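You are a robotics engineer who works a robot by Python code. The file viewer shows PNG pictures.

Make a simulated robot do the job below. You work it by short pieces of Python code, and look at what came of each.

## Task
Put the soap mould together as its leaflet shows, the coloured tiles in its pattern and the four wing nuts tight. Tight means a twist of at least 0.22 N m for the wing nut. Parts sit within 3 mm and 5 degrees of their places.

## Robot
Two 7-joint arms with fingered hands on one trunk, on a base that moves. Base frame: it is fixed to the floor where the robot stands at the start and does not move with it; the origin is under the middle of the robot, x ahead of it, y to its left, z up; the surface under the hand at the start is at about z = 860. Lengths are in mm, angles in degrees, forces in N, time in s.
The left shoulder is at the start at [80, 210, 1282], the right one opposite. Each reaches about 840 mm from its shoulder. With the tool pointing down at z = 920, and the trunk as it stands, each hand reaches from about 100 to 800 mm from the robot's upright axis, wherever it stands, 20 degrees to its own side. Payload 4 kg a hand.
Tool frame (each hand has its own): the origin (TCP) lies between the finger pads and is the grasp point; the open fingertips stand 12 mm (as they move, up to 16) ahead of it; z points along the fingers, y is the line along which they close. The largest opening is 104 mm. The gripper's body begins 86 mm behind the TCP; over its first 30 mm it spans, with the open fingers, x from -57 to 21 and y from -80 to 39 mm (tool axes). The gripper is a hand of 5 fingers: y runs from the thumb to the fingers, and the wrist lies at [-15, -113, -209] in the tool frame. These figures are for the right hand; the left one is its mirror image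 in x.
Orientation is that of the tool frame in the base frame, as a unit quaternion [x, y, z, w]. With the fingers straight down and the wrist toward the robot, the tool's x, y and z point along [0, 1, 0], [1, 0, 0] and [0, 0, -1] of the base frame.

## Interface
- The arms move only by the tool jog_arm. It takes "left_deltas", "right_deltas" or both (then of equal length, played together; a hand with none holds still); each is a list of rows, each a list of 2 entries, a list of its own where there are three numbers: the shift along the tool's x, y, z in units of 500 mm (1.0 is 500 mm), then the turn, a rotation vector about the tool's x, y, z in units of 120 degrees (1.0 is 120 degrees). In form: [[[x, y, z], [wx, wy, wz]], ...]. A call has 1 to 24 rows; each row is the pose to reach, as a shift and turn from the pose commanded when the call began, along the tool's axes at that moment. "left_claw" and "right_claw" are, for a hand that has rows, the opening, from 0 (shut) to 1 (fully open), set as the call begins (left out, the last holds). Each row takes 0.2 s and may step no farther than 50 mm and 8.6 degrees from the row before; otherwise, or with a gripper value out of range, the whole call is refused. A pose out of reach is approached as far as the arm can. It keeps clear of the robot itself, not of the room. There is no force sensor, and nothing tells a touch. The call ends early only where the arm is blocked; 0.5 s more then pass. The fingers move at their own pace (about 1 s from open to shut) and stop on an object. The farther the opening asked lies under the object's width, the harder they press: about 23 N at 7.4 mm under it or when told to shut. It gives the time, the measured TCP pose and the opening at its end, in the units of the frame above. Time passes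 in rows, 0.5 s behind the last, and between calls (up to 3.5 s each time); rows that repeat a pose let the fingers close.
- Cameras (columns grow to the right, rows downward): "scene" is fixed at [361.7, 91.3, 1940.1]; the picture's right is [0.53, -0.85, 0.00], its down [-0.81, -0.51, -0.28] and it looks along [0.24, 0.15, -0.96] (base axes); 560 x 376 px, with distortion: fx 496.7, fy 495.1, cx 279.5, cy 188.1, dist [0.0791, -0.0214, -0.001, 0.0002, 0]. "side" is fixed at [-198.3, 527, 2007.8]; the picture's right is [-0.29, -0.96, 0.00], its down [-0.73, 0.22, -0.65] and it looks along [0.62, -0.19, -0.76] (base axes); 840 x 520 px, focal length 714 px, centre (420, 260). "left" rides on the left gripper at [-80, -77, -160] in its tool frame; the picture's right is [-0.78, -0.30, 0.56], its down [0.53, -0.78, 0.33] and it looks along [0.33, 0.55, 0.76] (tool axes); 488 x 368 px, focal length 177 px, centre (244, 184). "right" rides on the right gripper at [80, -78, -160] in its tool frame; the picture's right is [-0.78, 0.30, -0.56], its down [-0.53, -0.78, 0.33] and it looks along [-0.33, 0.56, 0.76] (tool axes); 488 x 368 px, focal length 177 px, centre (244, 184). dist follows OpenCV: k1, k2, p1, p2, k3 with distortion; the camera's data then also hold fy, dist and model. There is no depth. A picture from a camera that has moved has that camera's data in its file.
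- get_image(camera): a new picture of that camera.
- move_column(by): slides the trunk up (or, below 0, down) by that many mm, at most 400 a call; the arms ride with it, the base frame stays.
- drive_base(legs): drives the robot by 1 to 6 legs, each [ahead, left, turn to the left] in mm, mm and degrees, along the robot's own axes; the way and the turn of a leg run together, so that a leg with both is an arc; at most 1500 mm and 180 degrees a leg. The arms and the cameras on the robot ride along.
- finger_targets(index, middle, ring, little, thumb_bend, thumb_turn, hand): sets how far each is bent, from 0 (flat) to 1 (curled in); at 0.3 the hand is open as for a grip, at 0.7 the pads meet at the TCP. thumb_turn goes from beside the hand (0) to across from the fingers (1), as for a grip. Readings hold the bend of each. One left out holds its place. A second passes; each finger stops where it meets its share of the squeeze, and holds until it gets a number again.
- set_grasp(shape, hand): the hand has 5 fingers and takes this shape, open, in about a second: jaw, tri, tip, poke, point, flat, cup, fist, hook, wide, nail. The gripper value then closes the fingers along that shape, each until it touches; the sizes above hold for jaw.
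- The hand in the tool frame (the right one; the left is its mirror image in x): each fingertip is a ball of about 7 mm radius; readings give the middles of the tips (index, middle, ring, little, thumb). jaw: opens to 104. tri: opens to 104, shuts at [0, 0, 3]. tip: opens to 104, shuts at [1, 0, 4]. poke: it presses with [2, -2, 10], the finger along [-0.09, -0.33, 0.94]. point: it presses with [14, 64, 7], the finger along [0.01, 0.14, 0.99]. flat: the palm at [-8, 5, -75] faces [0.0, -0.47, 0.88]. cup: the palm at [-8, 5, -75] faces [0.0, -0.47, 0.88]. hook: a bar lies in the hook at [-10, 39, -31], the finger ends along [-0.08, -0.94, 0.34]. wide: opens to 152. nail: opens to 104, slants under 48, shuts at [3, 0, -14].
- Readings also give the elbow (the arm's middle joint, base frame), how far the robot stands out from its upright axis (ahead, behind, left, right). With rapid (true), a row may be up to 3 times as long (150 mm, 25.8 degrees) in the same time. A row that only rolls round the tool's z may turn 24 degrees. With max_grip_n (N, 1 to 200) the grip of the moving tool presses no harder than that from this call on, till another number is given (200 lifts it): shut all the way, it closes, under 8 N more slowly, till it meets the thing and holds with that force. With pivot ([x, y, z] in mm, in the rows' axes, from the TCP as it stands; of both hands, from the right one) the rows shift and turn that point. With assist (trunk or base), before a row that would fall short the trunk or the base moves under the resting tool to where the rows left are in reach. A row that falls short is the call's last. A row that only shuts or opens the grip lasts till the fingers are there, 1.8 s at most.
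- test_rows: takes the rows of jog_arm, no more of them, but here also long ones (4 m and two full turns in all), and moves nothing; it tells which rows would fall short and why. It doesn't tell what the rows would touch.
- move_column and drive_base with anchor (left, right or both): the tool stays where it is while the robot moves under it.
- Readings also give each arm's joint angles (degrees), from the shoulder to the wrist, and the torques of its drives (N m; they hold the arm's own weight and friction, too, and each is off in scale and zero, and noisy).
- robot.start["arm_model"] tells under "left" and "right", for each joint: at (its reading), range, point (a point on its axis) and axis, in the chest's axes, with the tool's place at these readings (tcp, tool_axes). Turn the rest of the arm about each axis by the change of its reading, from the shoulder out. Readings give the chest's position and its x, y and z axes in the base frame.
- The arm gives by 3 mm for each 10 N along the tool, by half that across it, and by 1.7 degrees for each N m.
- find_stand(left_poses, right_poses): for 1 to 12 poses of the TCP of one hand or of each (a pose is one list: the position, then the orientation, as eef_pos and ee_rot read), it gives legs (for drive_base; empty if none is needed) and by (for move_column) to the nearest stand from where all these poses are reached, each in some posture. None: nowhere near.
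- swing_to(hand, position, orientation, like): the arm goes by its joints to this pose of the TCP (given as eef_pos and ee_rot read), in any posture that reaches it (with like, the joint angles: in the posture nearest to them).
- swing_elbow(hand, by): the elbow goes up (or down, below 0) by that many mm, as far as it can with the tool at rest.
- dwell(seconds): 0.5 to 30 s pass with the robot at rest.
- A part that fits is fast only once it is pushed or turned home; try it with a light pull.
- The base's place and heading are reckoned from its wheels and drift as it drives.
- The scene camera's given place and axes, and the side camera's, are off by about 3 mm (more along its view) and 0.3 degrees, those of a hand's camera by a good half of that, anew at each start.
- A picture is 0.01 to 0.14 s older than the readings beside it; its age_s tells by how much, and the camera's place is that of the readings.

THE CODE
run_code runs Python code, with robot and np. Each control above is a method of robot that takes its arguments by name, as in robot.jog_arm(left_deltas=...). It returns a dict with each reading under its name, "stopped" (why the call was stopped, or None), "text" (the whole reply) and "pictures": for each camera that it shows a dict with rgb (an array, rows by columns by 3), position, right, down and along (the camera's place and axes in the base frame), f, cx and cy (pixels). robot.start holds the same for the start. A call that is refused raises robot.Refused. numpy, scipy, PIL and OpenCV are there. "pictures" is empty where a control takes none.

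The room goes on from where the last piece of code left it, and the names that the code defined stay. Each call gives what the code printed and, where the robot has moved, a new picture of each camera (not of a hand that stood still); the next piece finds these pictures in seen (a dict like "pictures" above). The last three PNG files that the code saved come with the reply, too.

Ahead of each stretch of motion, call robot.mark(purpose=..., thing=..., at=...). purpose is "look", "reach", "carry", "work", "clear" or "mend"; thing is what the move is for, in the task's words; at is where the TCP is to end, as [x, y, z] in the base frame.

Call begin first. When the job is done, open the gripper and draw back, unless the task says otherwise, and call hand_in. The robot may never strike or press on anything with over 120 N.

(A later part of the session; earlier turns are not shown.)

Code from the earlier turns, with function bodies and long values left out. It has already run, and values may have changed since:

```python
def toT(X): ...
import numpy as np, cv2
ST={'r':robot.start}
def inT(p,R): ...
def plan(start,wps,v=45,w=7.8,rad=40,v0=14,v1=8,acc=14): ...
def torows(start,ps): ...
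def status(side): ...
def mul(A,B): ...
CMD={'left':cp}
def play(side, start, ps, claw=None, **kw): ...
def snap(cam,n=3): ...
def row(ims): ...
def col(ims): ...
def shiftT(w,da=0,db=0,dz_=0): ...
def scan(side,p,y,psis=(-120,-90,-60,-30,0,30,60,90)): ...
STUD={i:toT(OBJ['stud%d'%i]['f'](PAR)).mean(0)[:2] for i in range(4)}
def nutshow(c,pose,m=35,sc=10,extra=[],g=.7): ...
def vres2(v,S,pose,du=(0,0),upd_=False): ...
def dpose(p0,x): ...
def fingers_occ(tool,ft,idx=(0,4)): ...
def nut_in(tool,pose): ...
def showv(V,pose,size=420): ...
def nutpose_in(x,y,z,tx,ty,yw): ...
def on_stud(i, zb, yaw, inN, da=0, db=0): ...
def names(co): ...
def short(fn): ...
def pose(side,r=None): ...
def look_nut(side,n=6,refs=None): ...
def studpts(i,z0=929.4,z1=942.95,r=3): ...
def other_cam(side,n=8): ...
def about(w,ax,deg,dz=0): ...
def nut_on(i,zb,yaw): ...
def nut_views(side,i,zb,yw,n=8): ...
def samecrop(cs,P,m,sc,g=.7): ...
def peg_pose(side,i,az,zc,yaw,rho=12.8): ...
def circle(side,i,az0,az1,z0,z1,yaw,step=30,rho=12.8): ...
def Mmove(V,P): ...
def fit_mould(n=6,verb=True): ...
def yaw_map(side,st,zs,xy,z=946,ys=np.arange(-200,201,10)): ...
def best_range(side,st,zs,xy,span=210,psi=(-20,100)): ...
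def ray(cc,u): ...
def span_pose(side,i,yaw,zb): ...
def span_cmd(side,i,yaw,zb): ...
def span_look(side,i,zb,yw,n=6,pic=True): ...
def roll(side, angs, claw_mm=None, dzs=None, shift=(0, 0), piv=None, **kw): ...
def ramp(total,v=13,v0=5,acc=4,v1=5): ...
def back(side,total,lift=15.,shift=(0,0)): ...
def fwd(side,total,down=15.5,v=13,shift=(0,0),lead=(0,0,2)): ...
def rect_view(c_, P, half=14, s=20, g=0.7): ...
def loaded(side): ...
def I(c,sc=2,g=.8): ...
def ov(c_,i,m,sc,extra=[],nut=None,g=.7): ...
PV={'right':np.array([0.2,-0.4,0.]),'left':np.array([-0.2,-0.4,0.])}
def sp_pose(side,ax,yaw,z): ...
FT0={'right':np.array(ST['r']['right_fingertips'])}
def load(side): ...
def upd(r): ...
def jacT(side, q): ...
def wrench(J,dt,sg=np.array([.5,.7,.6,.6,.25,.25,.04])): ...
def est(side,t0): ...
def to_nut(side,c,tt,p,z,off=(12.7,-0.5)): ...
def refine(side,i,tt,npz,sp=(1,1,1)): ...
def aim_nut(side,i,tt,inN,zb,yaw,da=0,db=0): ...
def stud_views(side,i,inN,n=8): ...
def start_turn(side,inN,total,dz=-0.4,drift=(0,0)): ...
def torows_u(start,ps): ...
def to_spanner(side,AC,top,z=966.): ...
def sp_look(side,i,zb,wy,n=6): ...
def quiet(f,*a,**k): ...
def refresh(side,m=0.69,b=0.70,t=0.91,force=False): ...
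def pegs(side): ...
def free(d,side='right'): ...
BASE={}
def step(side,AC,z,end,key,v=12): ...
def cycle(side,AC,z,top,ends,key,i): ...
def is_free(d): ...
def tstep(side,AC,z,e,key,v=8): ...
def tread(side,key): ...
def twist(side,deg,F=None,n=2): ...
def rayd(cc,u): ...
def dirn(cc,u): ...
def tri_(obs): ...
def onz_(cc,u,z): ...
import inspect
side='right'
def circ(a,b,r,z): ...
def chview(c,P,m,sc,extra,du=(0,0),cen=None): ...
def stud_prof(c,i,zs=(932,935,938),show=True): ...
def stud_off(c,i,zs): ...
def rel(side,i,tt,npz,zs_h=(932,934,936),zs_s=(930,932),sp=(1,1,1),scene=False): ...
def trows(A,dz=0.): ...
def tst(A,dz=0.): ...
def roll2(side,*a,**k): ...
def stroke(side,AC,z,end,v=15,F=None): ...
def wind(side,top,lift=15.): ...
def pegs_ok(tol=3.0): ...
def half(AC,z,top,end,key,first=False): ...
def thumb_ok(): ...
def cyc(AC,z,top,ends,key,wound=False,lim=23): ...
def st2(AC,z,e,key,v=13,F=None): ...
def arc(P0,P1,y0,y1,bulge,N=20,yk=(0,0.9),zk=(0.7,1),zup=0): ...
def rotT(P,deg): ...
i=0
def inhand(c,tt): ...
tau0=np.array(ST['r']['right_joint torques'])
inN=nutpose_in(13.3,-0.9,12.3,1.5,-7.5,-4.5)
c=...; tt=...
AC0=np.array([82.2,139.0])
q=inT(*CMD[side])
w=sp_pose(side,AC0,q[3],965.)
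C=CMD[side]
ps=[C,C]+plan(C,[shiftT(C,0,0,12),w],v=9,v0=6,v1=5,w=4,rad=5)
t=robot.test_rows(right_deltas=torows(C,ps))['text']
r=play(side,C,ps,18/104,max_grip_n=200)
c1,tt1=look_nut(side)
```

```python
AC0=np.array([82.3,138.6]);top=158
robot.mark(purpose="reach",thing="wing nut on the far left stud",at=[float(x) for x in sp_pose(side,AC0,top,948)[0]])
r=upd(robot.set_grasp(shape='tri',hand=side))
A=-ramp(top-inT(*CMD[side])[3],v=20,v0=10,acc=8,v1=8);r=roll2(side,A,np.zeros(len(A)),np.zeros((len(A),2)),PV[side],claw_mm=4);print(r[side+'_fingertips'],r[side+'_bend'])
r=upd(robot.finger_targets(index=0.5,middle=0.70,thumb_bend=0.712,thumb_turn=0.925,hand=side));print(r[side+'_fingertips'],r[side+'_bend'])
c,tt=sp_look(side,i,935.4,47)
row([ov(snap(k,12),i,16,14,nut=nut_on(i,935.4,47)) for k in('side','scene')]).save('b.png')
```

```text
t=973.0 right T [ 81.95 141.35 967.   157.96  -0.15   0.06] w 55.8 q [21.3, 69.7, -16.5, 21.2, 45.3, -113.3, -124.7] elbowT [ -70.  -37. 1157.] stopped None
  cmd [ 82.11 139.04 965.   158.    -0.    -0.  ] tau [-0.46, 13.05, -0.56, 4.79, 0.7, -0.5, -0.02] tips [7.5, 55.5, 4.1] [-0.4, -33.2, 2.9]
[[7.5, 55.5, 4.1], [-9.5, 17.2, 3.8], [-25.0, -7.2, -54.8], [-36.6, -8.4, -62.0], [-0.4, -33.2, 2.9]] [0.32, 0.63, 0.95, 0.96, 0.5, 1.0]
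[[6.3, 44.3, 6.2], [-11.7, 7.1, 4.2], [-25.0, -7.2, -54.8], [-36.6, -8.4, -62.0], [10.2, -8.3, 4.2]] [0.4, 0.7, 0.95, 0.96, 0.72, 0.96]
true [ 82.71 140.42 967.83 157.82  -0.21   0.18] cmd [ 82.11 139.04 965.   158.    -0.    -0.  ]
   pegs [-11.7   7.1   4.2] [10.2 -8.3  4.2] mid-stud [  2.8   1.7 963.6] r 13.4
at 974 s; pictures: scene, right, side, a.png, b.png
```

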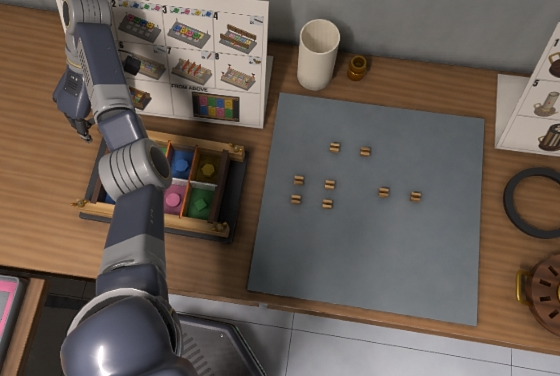

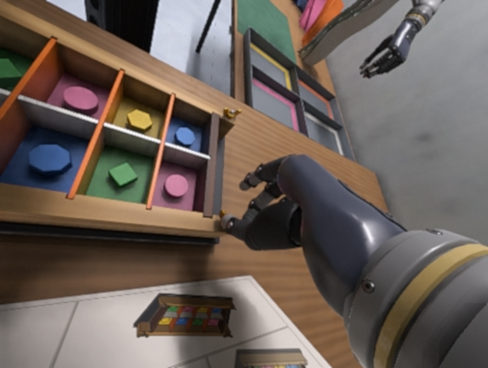

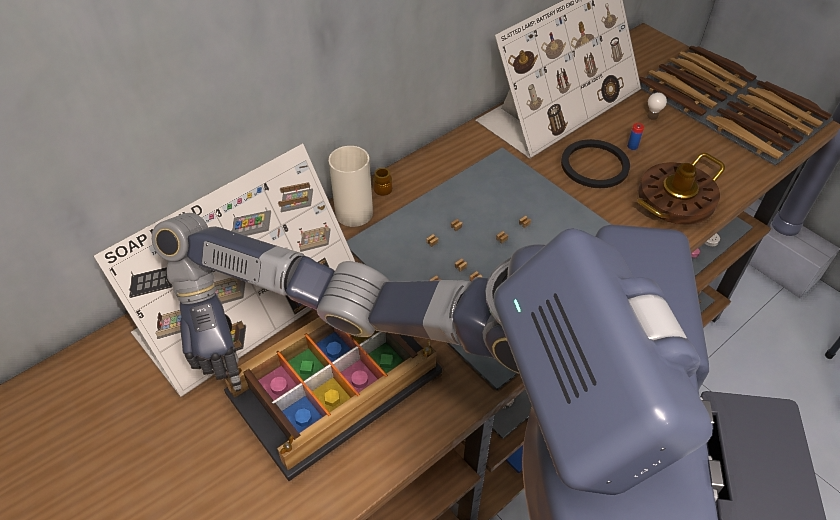

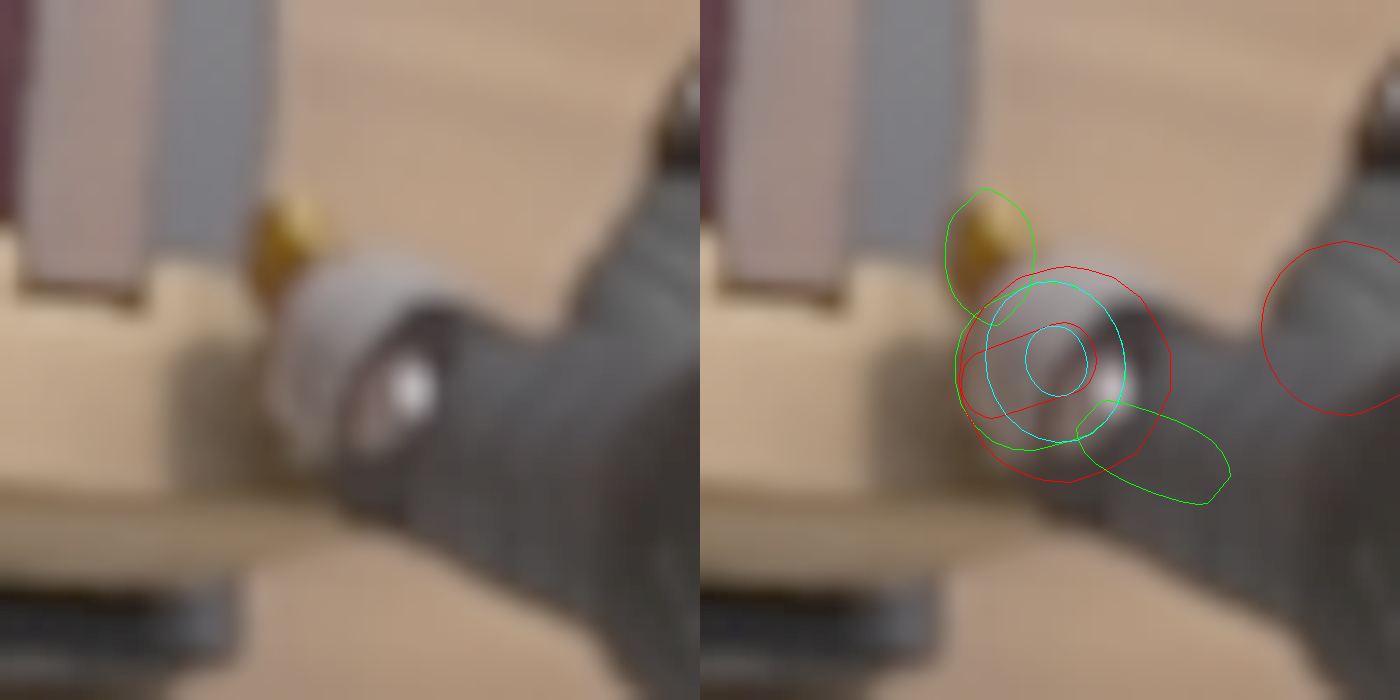

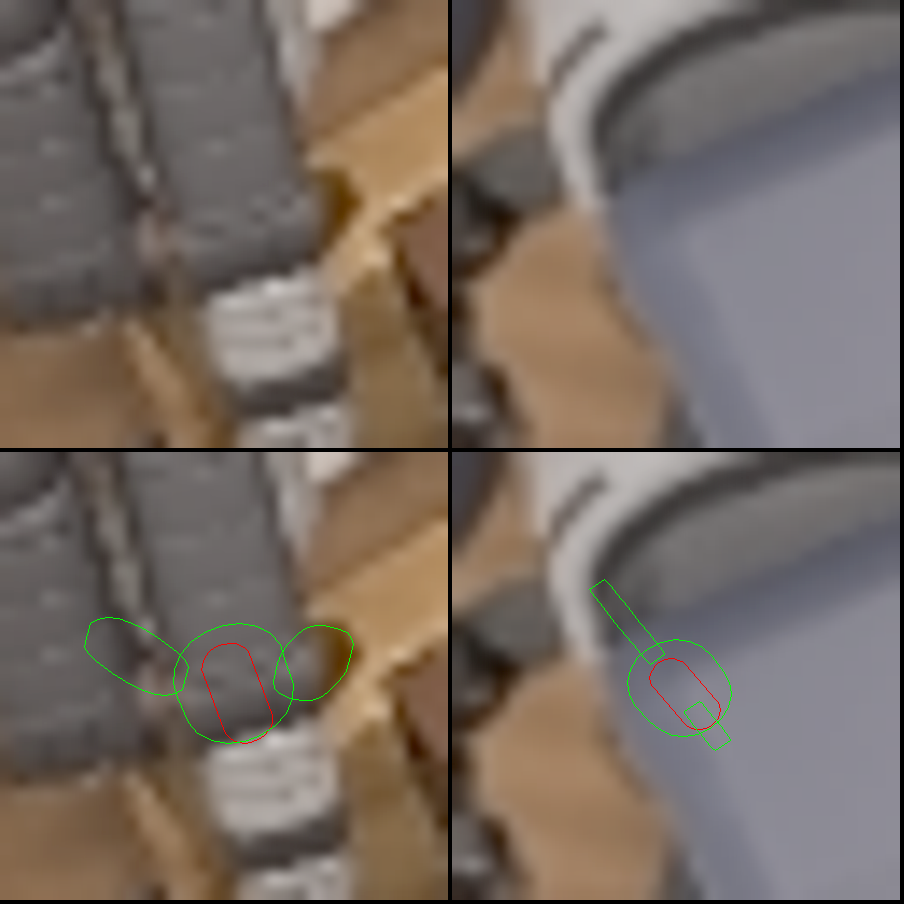

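```python
AC0=np.array([81.0,137.9]);PV['right']=np.array([-0.4,-0.3,0.]);FT0[side]=np.array(ST['r']['right_fingertips']);BASE[0]=[];CC=[]
robot.mark(purpose="work",thing="wing nut on the far left stud",at=[float(x) for x in sp_pose(side,AC0,-42,946.6)[0]])
for e in (70,-42):
    d=st2(AC0,946.6,e,0,v=15,F=8);c,tt=sp_look(side,i,935,e+90);CC.append((c,e,snap('side',8)));print(toT(np.array(ST['r']['right_elbow'])).round())
    if d['ysep']>22 or d['tau'][6]>0.14 or max(map(abs,d['off']))>3.5: break
    BASE[0].append((e,d['tau']))
col([nutshow(k,nut_on(i,935,e_+90),m=18,sc=11,extra=[studpts(i)],g=.6) for k,e_,s_ in CC]).save('a.png')
ov(CC[0][2],i,16,14,nut=nut_on(i,935,160)).save('b.png')
```

```text
yaw 70.0 {'give': 1.5, 'lag': -0.29, 'off': [0.2, -0.2, 0.8], 'tilt': [-0.06, 0.15]} d finger [1.1 1.1 0.3] d thumb [-0.6 -0.4 -1.4] tau [-1.5, 8.9, -1.77, 4.56, 1.04, 0.3, -0.01]
      pegs [-10.6   8.2   4.5] [ 9.6 -8.7  2.8] ysep 16.9 [0.42, 0.68, 0.95, 0.96, 0.72, 0.96] [22.6, 33.1, -2.2, 80.8, 28.0, -87.0, -42.4]
true [ 79.06 139.03 948.1   69.73  -0.36   0.33] cmd [ 80.73 138.32 946.6   70.    -0.    -0.  ]
   pegs [-10.6   8.2   4.5] [ 9.6 -8.7  2.8] mid-stud [ -1.3  -0.5 944.4] r 13.2
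[-190.  -79. 1017.]
   yaw -42.0 {'give': -0.4, 'lag': 0.11, 'off': [-0.8, 1.3, 1.4], 'tilt': [0.05, -0.22]} d finger [ 0.7  1.  -0.5] d thumb [ 0.5  1.4 -1.7] tau [-0.27, 10.61, -2.35, 5.14, -0.62, 0.19, -0.08]
      pegs [-11.    8.1   3.7] [10.7 -6.9  2.5] ysep 15.0 [0.42, 0.69, 0.95, 0.96, 0.73, 0.96] [-4.1, 40.5, 0.8, 69.1, -39.0, -104.1, 76.3]
true [ 79.75 141.43 948.42 -42.09   0.    -0.21] cmd [ 81.49 138.   946.6  -42.    -0.    -0.  ]
   pegs [-11.    8.1   3.7] [10.7 -6.9  2.5] mid-stud [ -0.7   1.7 945.3] r 13.2
[-203.    4. 1039.]
at 980 s; pictures: scene, right, side, a.png, b.png
```

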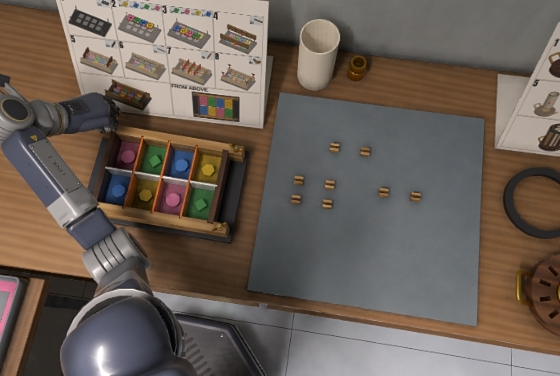

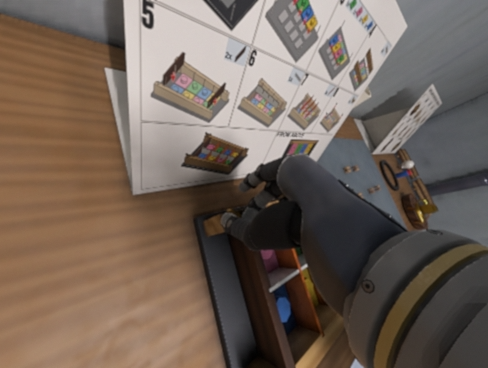

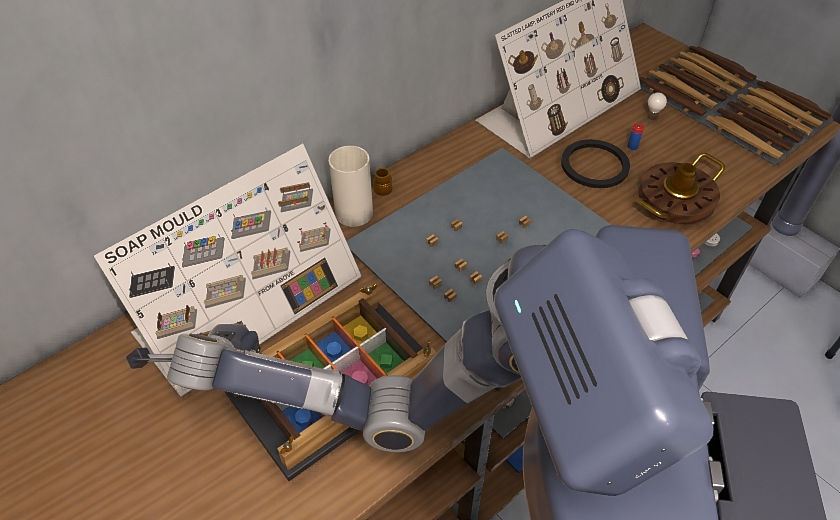

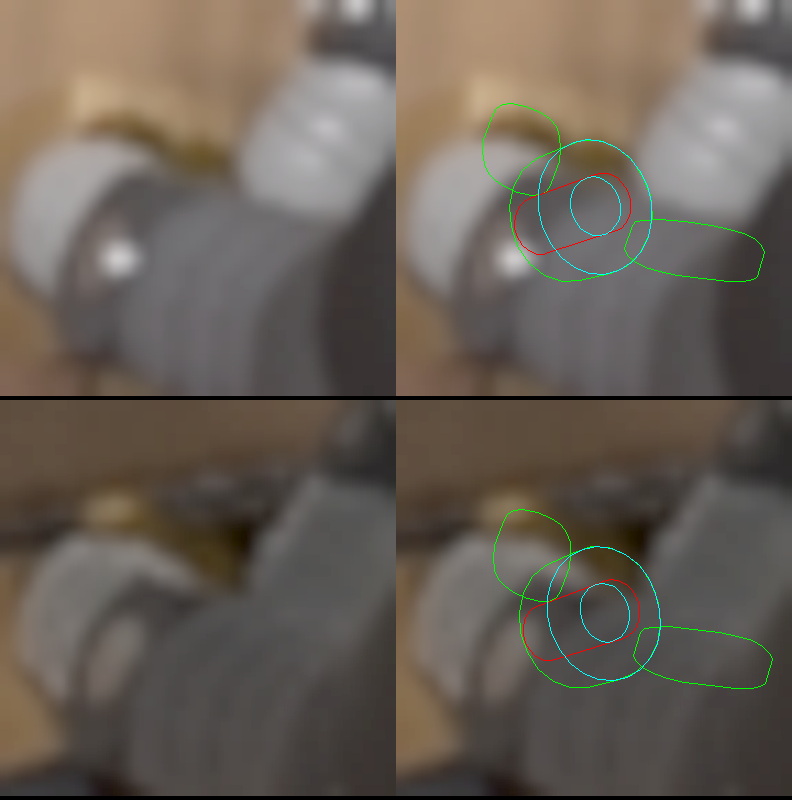

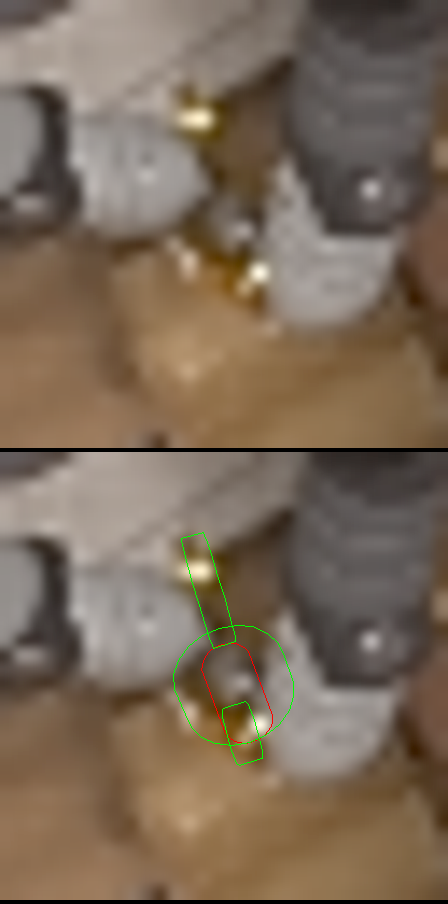

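```python
AC0=np.array([81.3,137.7]);NST=1
def cyc0(z,ends,top=158,lim=21.5):
    wind(side,top,lift=15.5)
    if not thumb_ok():
        tb=0.712 if pegs(side)[1][1]>-8 else 0.722
        r=upd(robot.finger_targets(middle=0.70,thumb_bend=tb,thumb_turn=0.925,hand=side));FT0[side]=np.array(r[side+'_fingertips']);print('   set',pegs(side),r['right_bend'])
    m,t=pegs(side)
    if not(11.2<np.linalg.norm(t[:2])<15.5 and -11<t[1]<-5 and np.abs(m-[-11,7,3.5]).max()<3): print('fingers off');return None
    for e in ends:
        d=st2(AC0,z,e,0,v=15);d['free']=not(d['ysep']>lim or d['tau'][6]>0.14 or max(map(abs,d['off']))>3.5 or pegs(side)[1][0]>14.5)
        if not d['free']: break
        BASE[0].append((e,d['tau']))
    return d
for z in (946.0,945.4,944.8):
    d=cyc0(z,(-42,))
    if d is None: break
    NST+=1
    if not d['free']: break
print(NST);c,tt=sp_look(side,i,935.4-0.7*NST,inT(*CMD[side])[3]+90)
```

```text
wound 20 [-11.4   6.7   3.4] [ 9.5 -6.7  3.2] [21.3, 68.6, -15.7, 22.4, 44.4, -113.5, -124.8] 982.4
   yaw -42.0 {'give': -3.0, 'lag': 0.11, 'off': [-1.2, 1.2, 0.8], 'tilt': [0.16, -0.2]} d finger [ 1.  -0.9  0.3] d thumb [ 2.4  2.1 -1.5] tau [-0.43, 10.05, -2.03, 4.9, -0.79, 0.4, -0.06]
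      pegs [-10.4   5.8   3.7] [11.9 -4.6  1.7] ysep 10.4 [0.42, 0.7, 0.95, 0.96, 0.75, 0.95] [-3.4, 40.2, -0.3, 69.4, -38.2, -104.2, 76.5]
   wound 20 [-11.5   6.6   3.9] [ 9.1 -6.3  3.4] [21.6, 68.8, -16.6, 22.3, 45.1, -113.2, -124.5] 989.9
   set (array([-11.5,   6.6,   3.9]), array([ 9.1, -6.3,  3.4])) [0.42, 0.7, 0.95, 0.96, 0.73, 0.97]
fingers off
2
true [ 80.96 138.87 963.18 157.97  -0.05  -0.04] cmd [ 80.87 137.44 961.5  158.    -0.    -0.  ]
   pegs [-11.5   6.6   3.9] [ 9.1 -6.3  3.4] mid-stud [  0.5   0.9 959.5] r 12.2
at 991 s; pictures: scene, right, side, a.png
```

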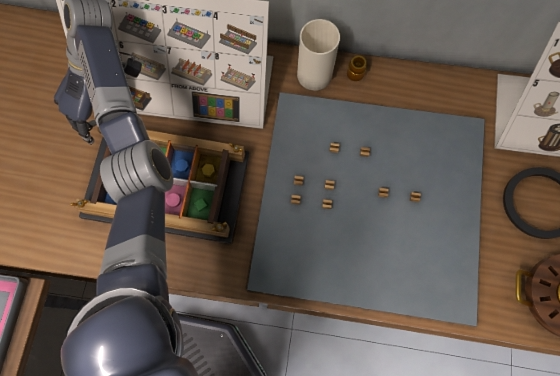

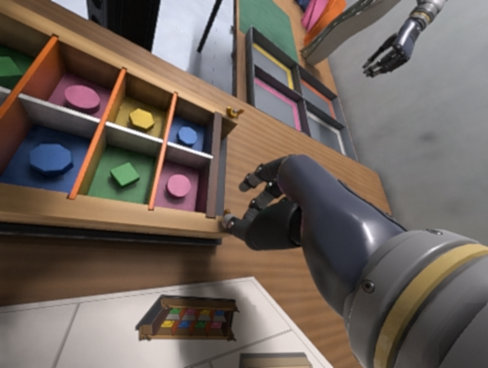

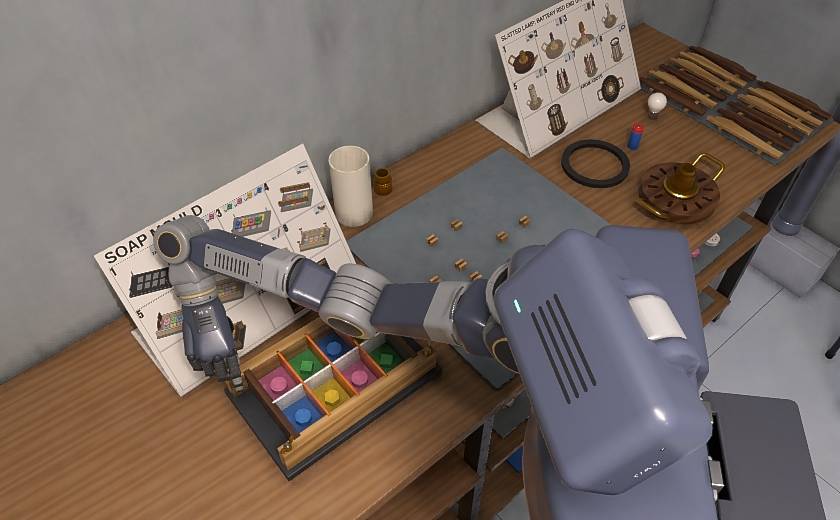

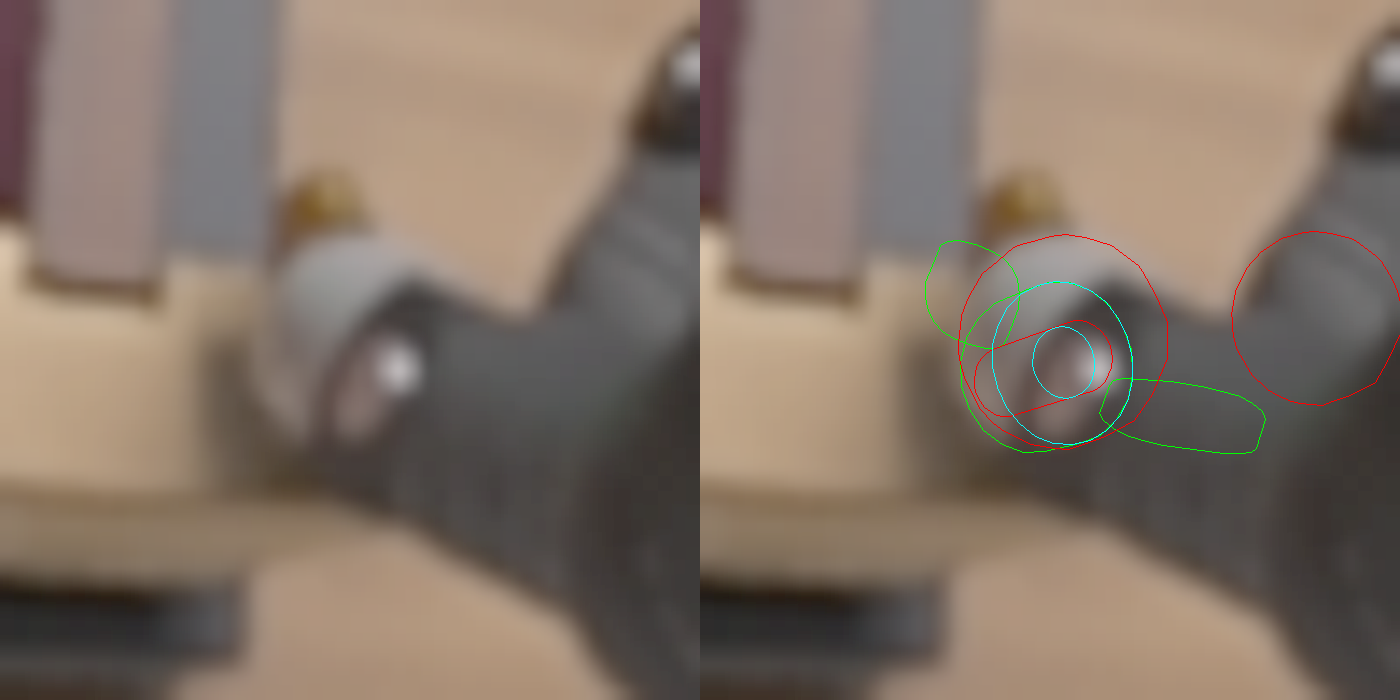

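```python
def cyc0(z,ends,top=158,lim=21.5,wound=False,tb=0.70,tn=0.915):
    if not wound: wind(side,top,lift=15.5)
    ok=lambda m,t:(11.8<np.linalg.norm(t[:2])<15.8 and -11.5<t[1]<-5 and np.abs(m-[-11,7,3.5]).max()<3)
    if not ok(*pegs(side)):
        r=upd(robot.finger_targets(middle=0.70,thumb_bend=tb if pegs(side)[1][1]>-8.5 else tb+0.018,thumb_turn=tn,hand=side));FT0[side]=np.array(r[side+'_fingertips']);print('   set',pegs(side),r['right_bend'])
    if not ok(*pegs(side)): print('fingers off');return None
    for e in ends:
        d=st2(AC0,z,e,0,v=15);d['free']=not(d['ysep']>lim or d['tau'][6]>0.14 or max(map(abs,d['off']))>3.5 or pegs(side)[1][0]>15)
        if not d['free']: break
        BASE[0].append((e,d['tau']))
    return d
for z in (945.6,945.0,944.4):
    d=cyc0(z,(-42,),wound=(NST==2))
    if d is None: break
    NST+=1
    if not d['free']: break
print(NST);c,tt=sp_look(side,i,935.4-0.7*NST,inT(*CMD[side])[3]+90)
```

```text
set (array([-11.5,   6.6,   3.9]), array([11. , -9. ,  3.4])) [0.42, 0.7, 0.95, 0.96, 0.7, 0.96]
   yaw -42.0 {'give': 2.1, 'lag': -0.05, 'off': [-0.2, -0.0, 1.0], 'tilt': [-0.2, -0.16]} d finger [2.6 1.3 0.1] d thumb [ 1.  -0.8  0. ] tau [-0.37, 10.74, -2.01, 4.69, -0.71, 0.35, -0.07]
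      pegs [-8.9  7.9  4. ] [12.  -9.8  3.4] ysep 17.7 [0.42, 0.7, 0.95, 0.96, 0.69, 0.95] [-2.6, 40.5, -1.2, 69.1, -37.6, -104.6, 76.7]
   wound 20 [-8.8  7.   2.8] [10.8 -9.6  3.4] [21.9, 68.7, -17.2, 22.7, 45.6, -113.4, -124.6] 1000.4
   yaw -42.0 {'give': -3.0, 'lag': 0.27, 'off': [1.6, 0.4, 3.7], 'tilt': [0.45, 0.1]} d finger [-0.5 -0.9 -2.2] d thumb [0.8 2.1 0.7] tau [-0.59, 8.06, -1.26, 3.28, -0.42, -0.4, -0.08]
      pegs [-9.3  6.1  0.6] [11.6 -7.5  4.1] ysep 13.6 [0.42, 0.71, 0.95, 0.96, 0.7, 0.95] [-2.3, 40.4, -1.8, 69.4, -37.3, -104.3, 76.8]
4
true [ 81.71 140.28 949.66 -41.8    0.31   0.01] cmd [ 81.79 137.8  945.   -42.    -0.    -0.  ]
   pegs [-9.3  6.1  0.6] [11.6 -7.5  4.1] mid-stud [  1.2   2.4 947.3] r 12.6
at 1004 s; pictures: scene, right, side, a.png
```

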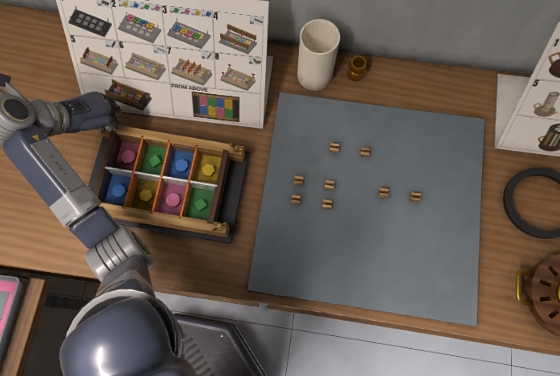

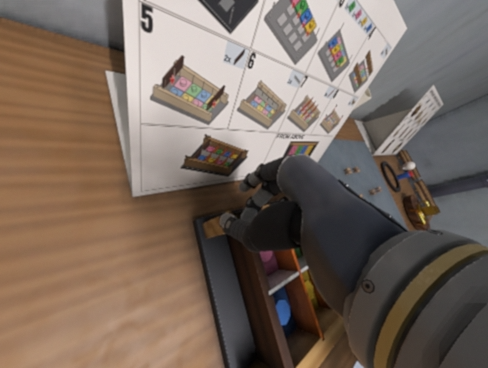

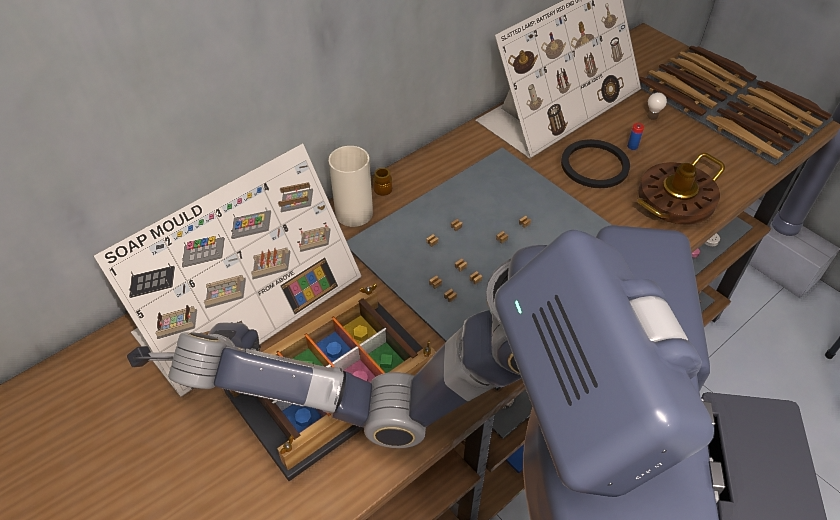

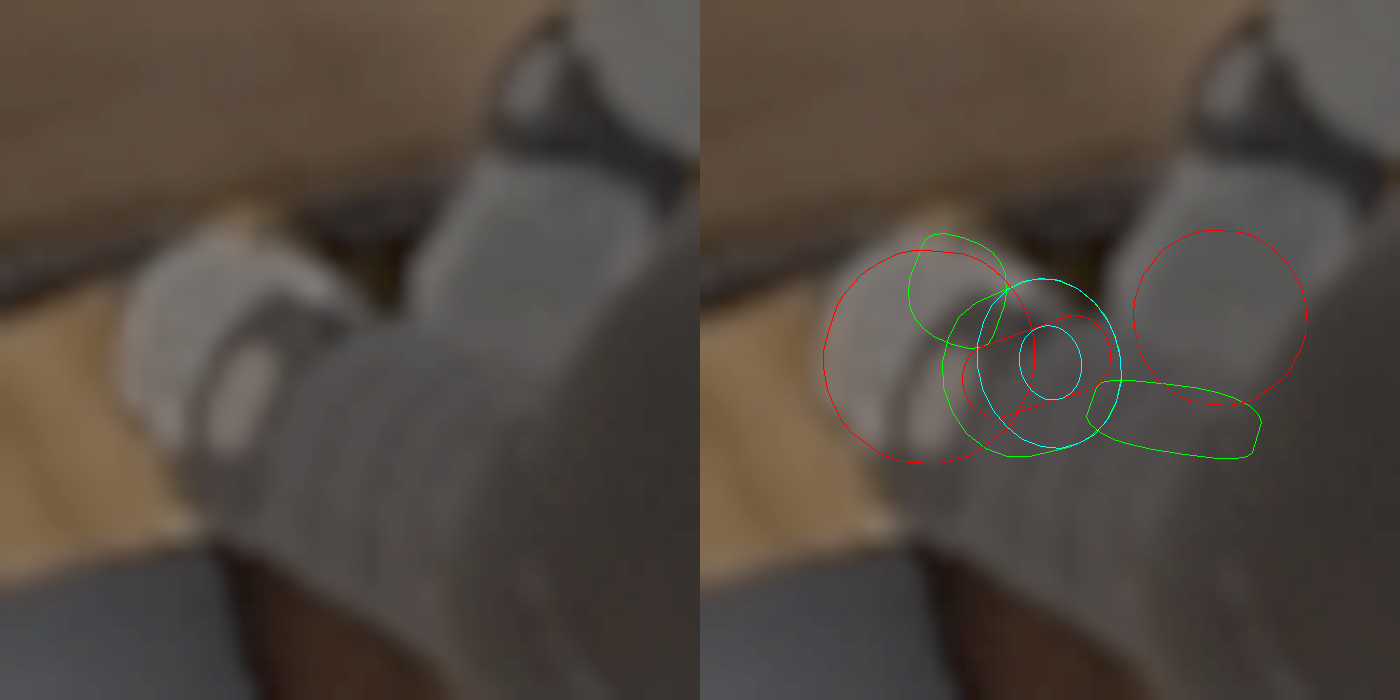

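```python
robot.mark(purpose="mend",thing="wing nut on the far left stud",at=[float(x) for x in sp_pose(side,AC0,158,960)[0]])
wind(side,158,lift=15.5)
r=upd(robot.finger_targets(middle=0.68,hand=side));print(pegs(side),r['right_bend'])
c,tt=sp_look(side,i,932.6,45);s,d_=fit_mould()
```

```text
wound 20 [-8.9  6.8  2.6] [11.1 -8.3  2.6] [21.7, 68.7, -17.6, 22.3, 46.1, -113.1, -124.6] 1007.9
(array([-11.6,  10.3,   4.4]), array([11.1, -8.3,  2.6])) [0.42, 0.68, 0.95, 0.96, 0.7, 0.96]
true [ 80.82 138.43 962.62 158.13  -0.18  -0.01] cmd [ 80.87 137.44 960.5  158.    -0.    -0.  ]
   pegs [-11.6  10.3   4.4] [11.1 -8.3  2.6] mid-stud [ -0.8  -0.2 959.1] r 14.7
mould [-3.35 -2.23 -1.37] change [-0.03  0.09  0.02]
at 1009 s; pictures: scene, right, side, a.png
```

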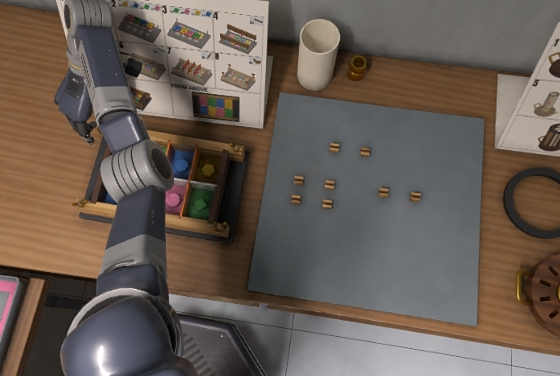

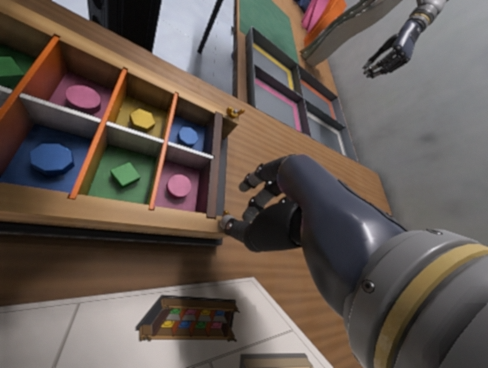

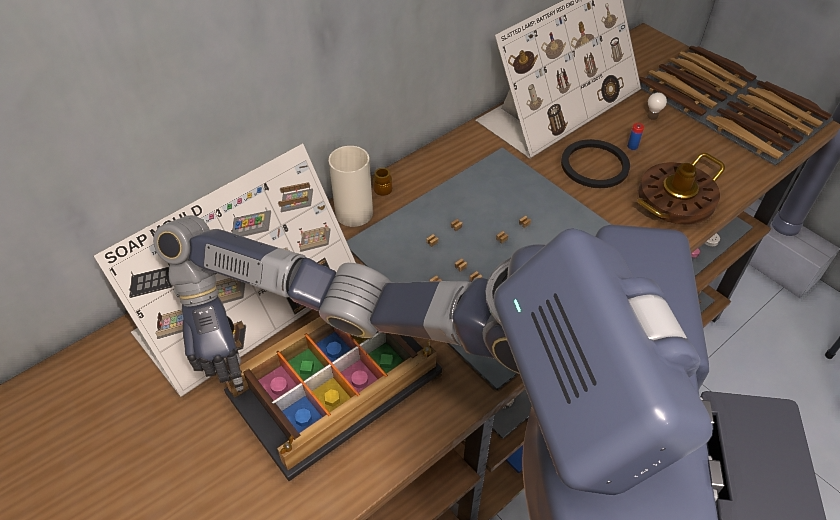

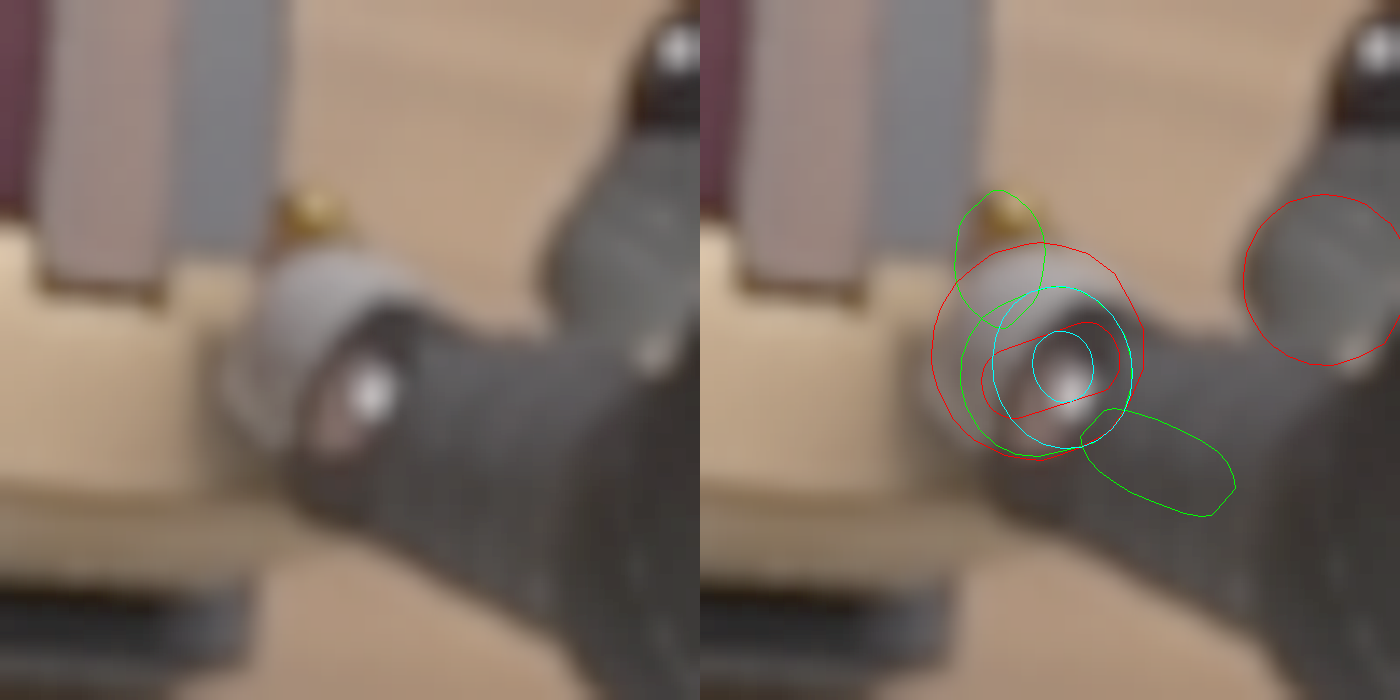

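```python
AC0=np.array([81.7,137.5]);robot.mark(purpose="work",thing="wing nut on the far left stud",at=[float(x) for x in sp_pose(side,AC0,-42,943.5)[0]])
def cyc0(z,ends,top=158,lim=22,wound=False,tb=0.70,tn=0.915):
    if not wound: wind(side,top,lift=15.5)
    ok=lambda m,t:(12.6<np.linalg.norm((m-t)[:2])/2<15.5 and 12<m[1]-t[1]<20.5 and m[0]<-9.8 and t[0]<13.5)
    if not ok(*pegs(side)):
        m,t=pegs(side);r=upd(robot.finger_targets(middle=0.675 if m[0]>-9.8 else 0.695,thumb_bend=tb if t[1]>-8.5 else tb+0.018,thumb_turn=tn,hand=side));print('   set',pegs(side),r['right_bend'])
    FT0[side]=np.array(ST['r'][side+'_fingertips']);m,t=pegs(side)
    if not ok(m,t): print('fingers off');return None
    PV[side]=np.array([(m[0]+t[0])/2+0.6,(m[1]+t[1])/2-1.1,0.]);print('   PV',PV[side].round(1))
    for e in ends:
        d=st2(AC0,z,e,0,v=15);d['free']=not(d['ysep']>lim or d['tau'][6]>0.14 or max(map(abs,d['off']))>3.2 or pegs(side)[1][0]>15)
        if not d['free']: break
        BASE[0].append((e,d['tau']))
    return d
for z,ends in ((944.6,(-42,)),(944.0,(50,-42)),(943.4,(100,55,10,-42))):
    d=cyc0(z,ends,wound=(NST==4))
    if d is None: break
    NST+=1
    if not d['free']: break
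print(NST);c,tt=sp_look(side,i,935.4-0.7*NST,inT(*CMD[side])[3]+90)
```

```text
PV [ 0.4 -0.1  0. ]
   yaw -42.0 {'give': 1.3, 'lag': 0.2, 'off': [-1.3, -0.4, -0.2], 'tilt': [0.0, 0.0]} d finger [0. 0. 0.] d thumb [ 1.7 -1.3  0.2] tau [0.16, 9.89, -1.71, 5.04, -1.1, 0.42, 0.01]
      pegs [-11.6  10.3   4.4] [12.8 -9.6  2.8] ysep 19.9 [0.42, 0.68, 0.95, 0.96, 0.69, 0.94] [-2.0, 40.0, -2.2, 69.4, -36.8, -104.5, 77.1]
   wound 20 [-12.3  10.    3.7] [11.3 -8.3  2.9] [21.6, 69.1, -17.9, 21.1, 46.3, -112.5, -124.7] 1017.4
   PV [ 0.1 -0.3  0. ]
   yaw 50.0 {'give': -0.0, 'lag': 0.06, 'off': [-0.5, 0.8, 0.2], 'tilt': [0.19, -0.12]} d finger [ 1.3 -0.9  0.1] d thumb [ 0.6 -0.9  0. ] tau [-0.76, 8.06, -1.35, 5.21, 0.38, 0.45, 0.01]
      pegs [-11.    9.1   3.8] [11.9 -9.2  2.9] ysep 18.3 [0.42, 0.68, 0.95, 0.96, 0.71, 0.95] [21.3, 28.4, -5.8, 87.7, 16.5, -81.1, -20.4]
   yaw -42.0 {'give': 2.5, 'lag': 0.27, 'off': [-0.9, 0.6, 1.2], 'tilt': [0.02, -0.11]} d finger [ 1.3 -0.9  0.1] d thumb [ 0.3 -3.4  0.6] tau [-0.09, 9.73, -1.88, 4.87, -0.86, 0.31, -0.03]
      pegs [-11.    9.1   3.8] [ 11.6 -11.7   3.5] ysep 20.8 [0.42, 0.68, 0.95, 0.96, 0.7, 0.95] [-2.0, 40.2, -2.4, 69.2, -36.9, -104.5, 76.9]
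   wound 20 [-11.   10.3   1.9] [10.4 -8.4  1.9] [21.9, 68.9, -19.4, 21.5, 47.9, -112.4, -124.6] 1026.4
   PV [ 0.3 -0.1  0. ]
   yaw 100.0 {'give': 1.7, 'lag': -0.04, 'off': [-0.4, -0.7, 0.9], 'tilt': [0.13, 0.1]} d finger [ 0.1 -0.9  2.1] d thumb [ 0.9 -2.6  2. ] tau [-0.78, 10.49, -0.72, 5.2, 0.9, 0.34, 0.0]
      pegs [-10.9   9.4   4. ] [ 11.3 -11.    3.9] ysep 20.4 [0.42, 0.68, 0.95, 0.96, 0.73, 0.95] [27.9, 43.2, -7.9, 64.3, 42.2, -96.4, -70.4]
   yaw 55.0 {'give': -1.3, 'lag': 0.14, 'off': [-0.2, 0.6, 0.5], 'tilt': [0.04, -0.16]} d finger [ 0.  -2.2  2. ] d thumb [ 2.1 -0.9  2.1] tau [-0.51, 8.98, -1.16, 5.01, 0.52, 0.59, -0.1]
      pegs [-11.    8.1   3.9] [12.5 -9.3  4. ] ysep 17.4 [0.42, 0.69, 0.95, 0.96, 0.73, 0.95] [22.2, 29.4, -5.4, 85.9, 20.0, -82.0, -26.3]
   yaw 10.0 {'give': 1.5, 'lag': 0.19, 'off': [-0.3, 1.0, -0.7], 'tilt': [-0.09, -0.07]} d finger [ 0.7 -0.6  1.6] d thumb [ 0.6 -2.1  1.2] tau [-0.52, 8.36, -1.72, 5.09, -0.14, 0.66, -0.08]
      pegs [-10.3   9.7   3.5] [ 11.  -10.5   3.1] ysep 20.2 [0.42, 0.68, 0.95, 0.96, 0.69, 0.96] [9.8, 26.9, -5.8, 89.4, -14.0, -83.0, 25.9]
   yaw -42.0 {'give': 5.6, 'lag': -0.05, 'off': [-0.4, 0.2, 0.9], 'tilt': [0.38, -0.15]} d finger [1.8 0.4 3.4] d thumb [ 0.6 -5.2  2.5] tau [-0.9, 10.02, -2.13, 5.03, -0.56, 0.0, -0.11]
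      pegs [-9.2 10.7  5.3] [ 11.  -13.6   4.4] ysep 24.3 [0.42, 0.67, 0.95, 0.96, 0.67, 0.95] [-1.4, 39.9, -3.8, 69.4, -36.3, -104.8, 77.9]
7
true [ 79.55 139.   945.18 -42.24   0.22  -0.27] cmd [ 81.61 137.18 943.4  -42.    -0.    -0.  ]
   pegs [-9.2 10.7  5.3] [ 11.  -13.6   4.4] mid-stud [ -1.6   1.3 940.3] r 15.8
at 1033 s; pictures: scene, right, side, a.png
```

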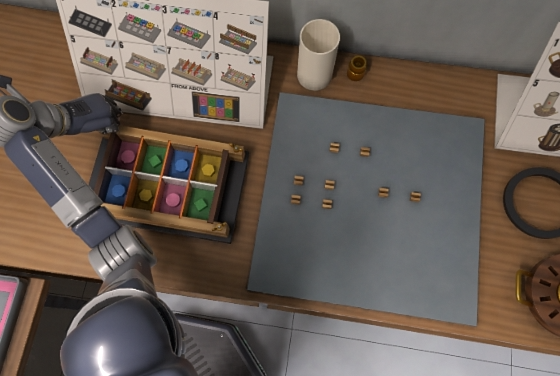

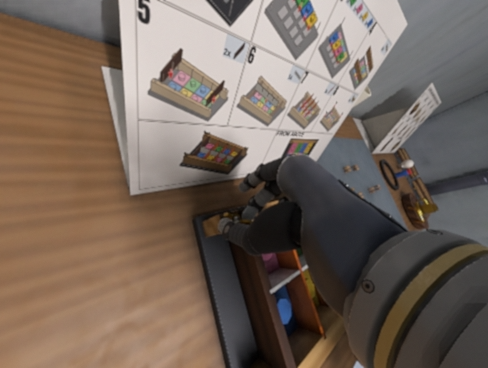

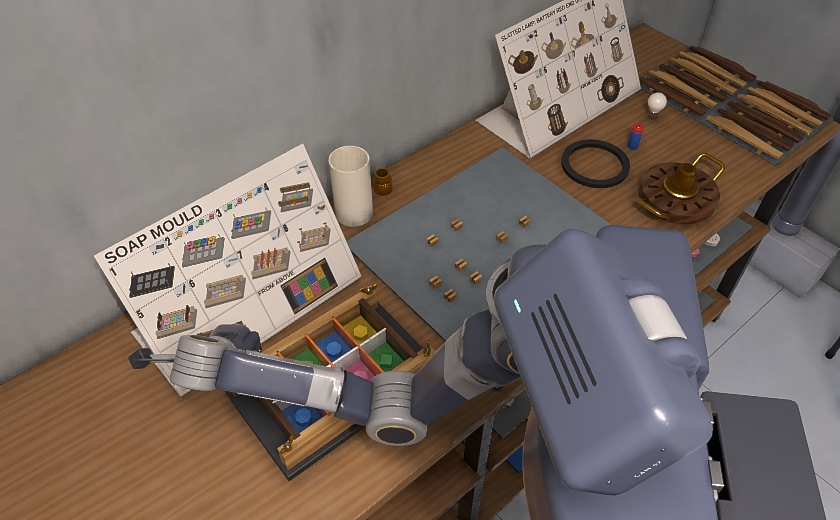

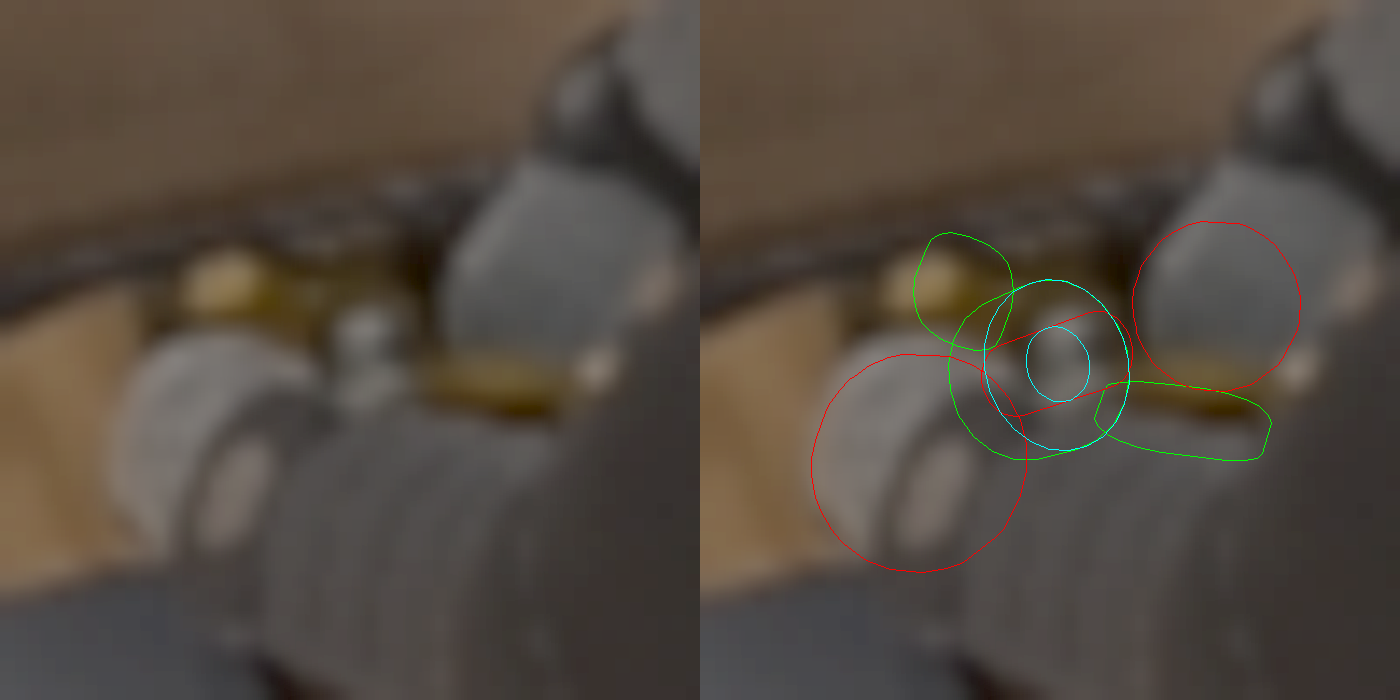

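```python
BASE[0].append((-42,d['tau']))
robot.mark(purpose="work",thing="wing nut on the far left stud",at=[float(x) for x in sp_pose(side,AC0,0,942)[0]])
wind(side,165,lift=16)
r=upd(robot.finger_targets(index=0.5,middle=0.70,thumb_bend=0.712,thumb_turn=0.925,hand=side));FT0[side]=np.array(r[side+'_fingertips']);print(r['right_fingertips'],r['right_bend'])
c,tt=sp_look(side,i,930.6,57)
```

```text
wound 20 [-10.2   9.    2.9] [11.2 -8.8  3. ] [19.7, 72.9, -21.2, 13.8, 46.4, -112.8, -133.1] 1035.9
[[6.9, 40.3, 5.6], [-11.4, 7.5, 4.1], [-25.0, -7.2, -54.8], [-36.6, -8.4, -62.0], [10.4, -7.0, 3.0]] [0.43, 0.7, 0.95, 0.96, 0.72, 0.96]
true [ 81.89 138.69 960.96 165.1   -0.38  -0.02] cmd [ 81.63 137.83 959.4  165.    -0.    -0.  ]
   pegs [-11.4   7.5   4.1] [10.4 -7.   3. ] mid-stud [  1.1  -0.1 957.4] r 13.1
at 1037 s; pictures: scene, right, side, a.png
```

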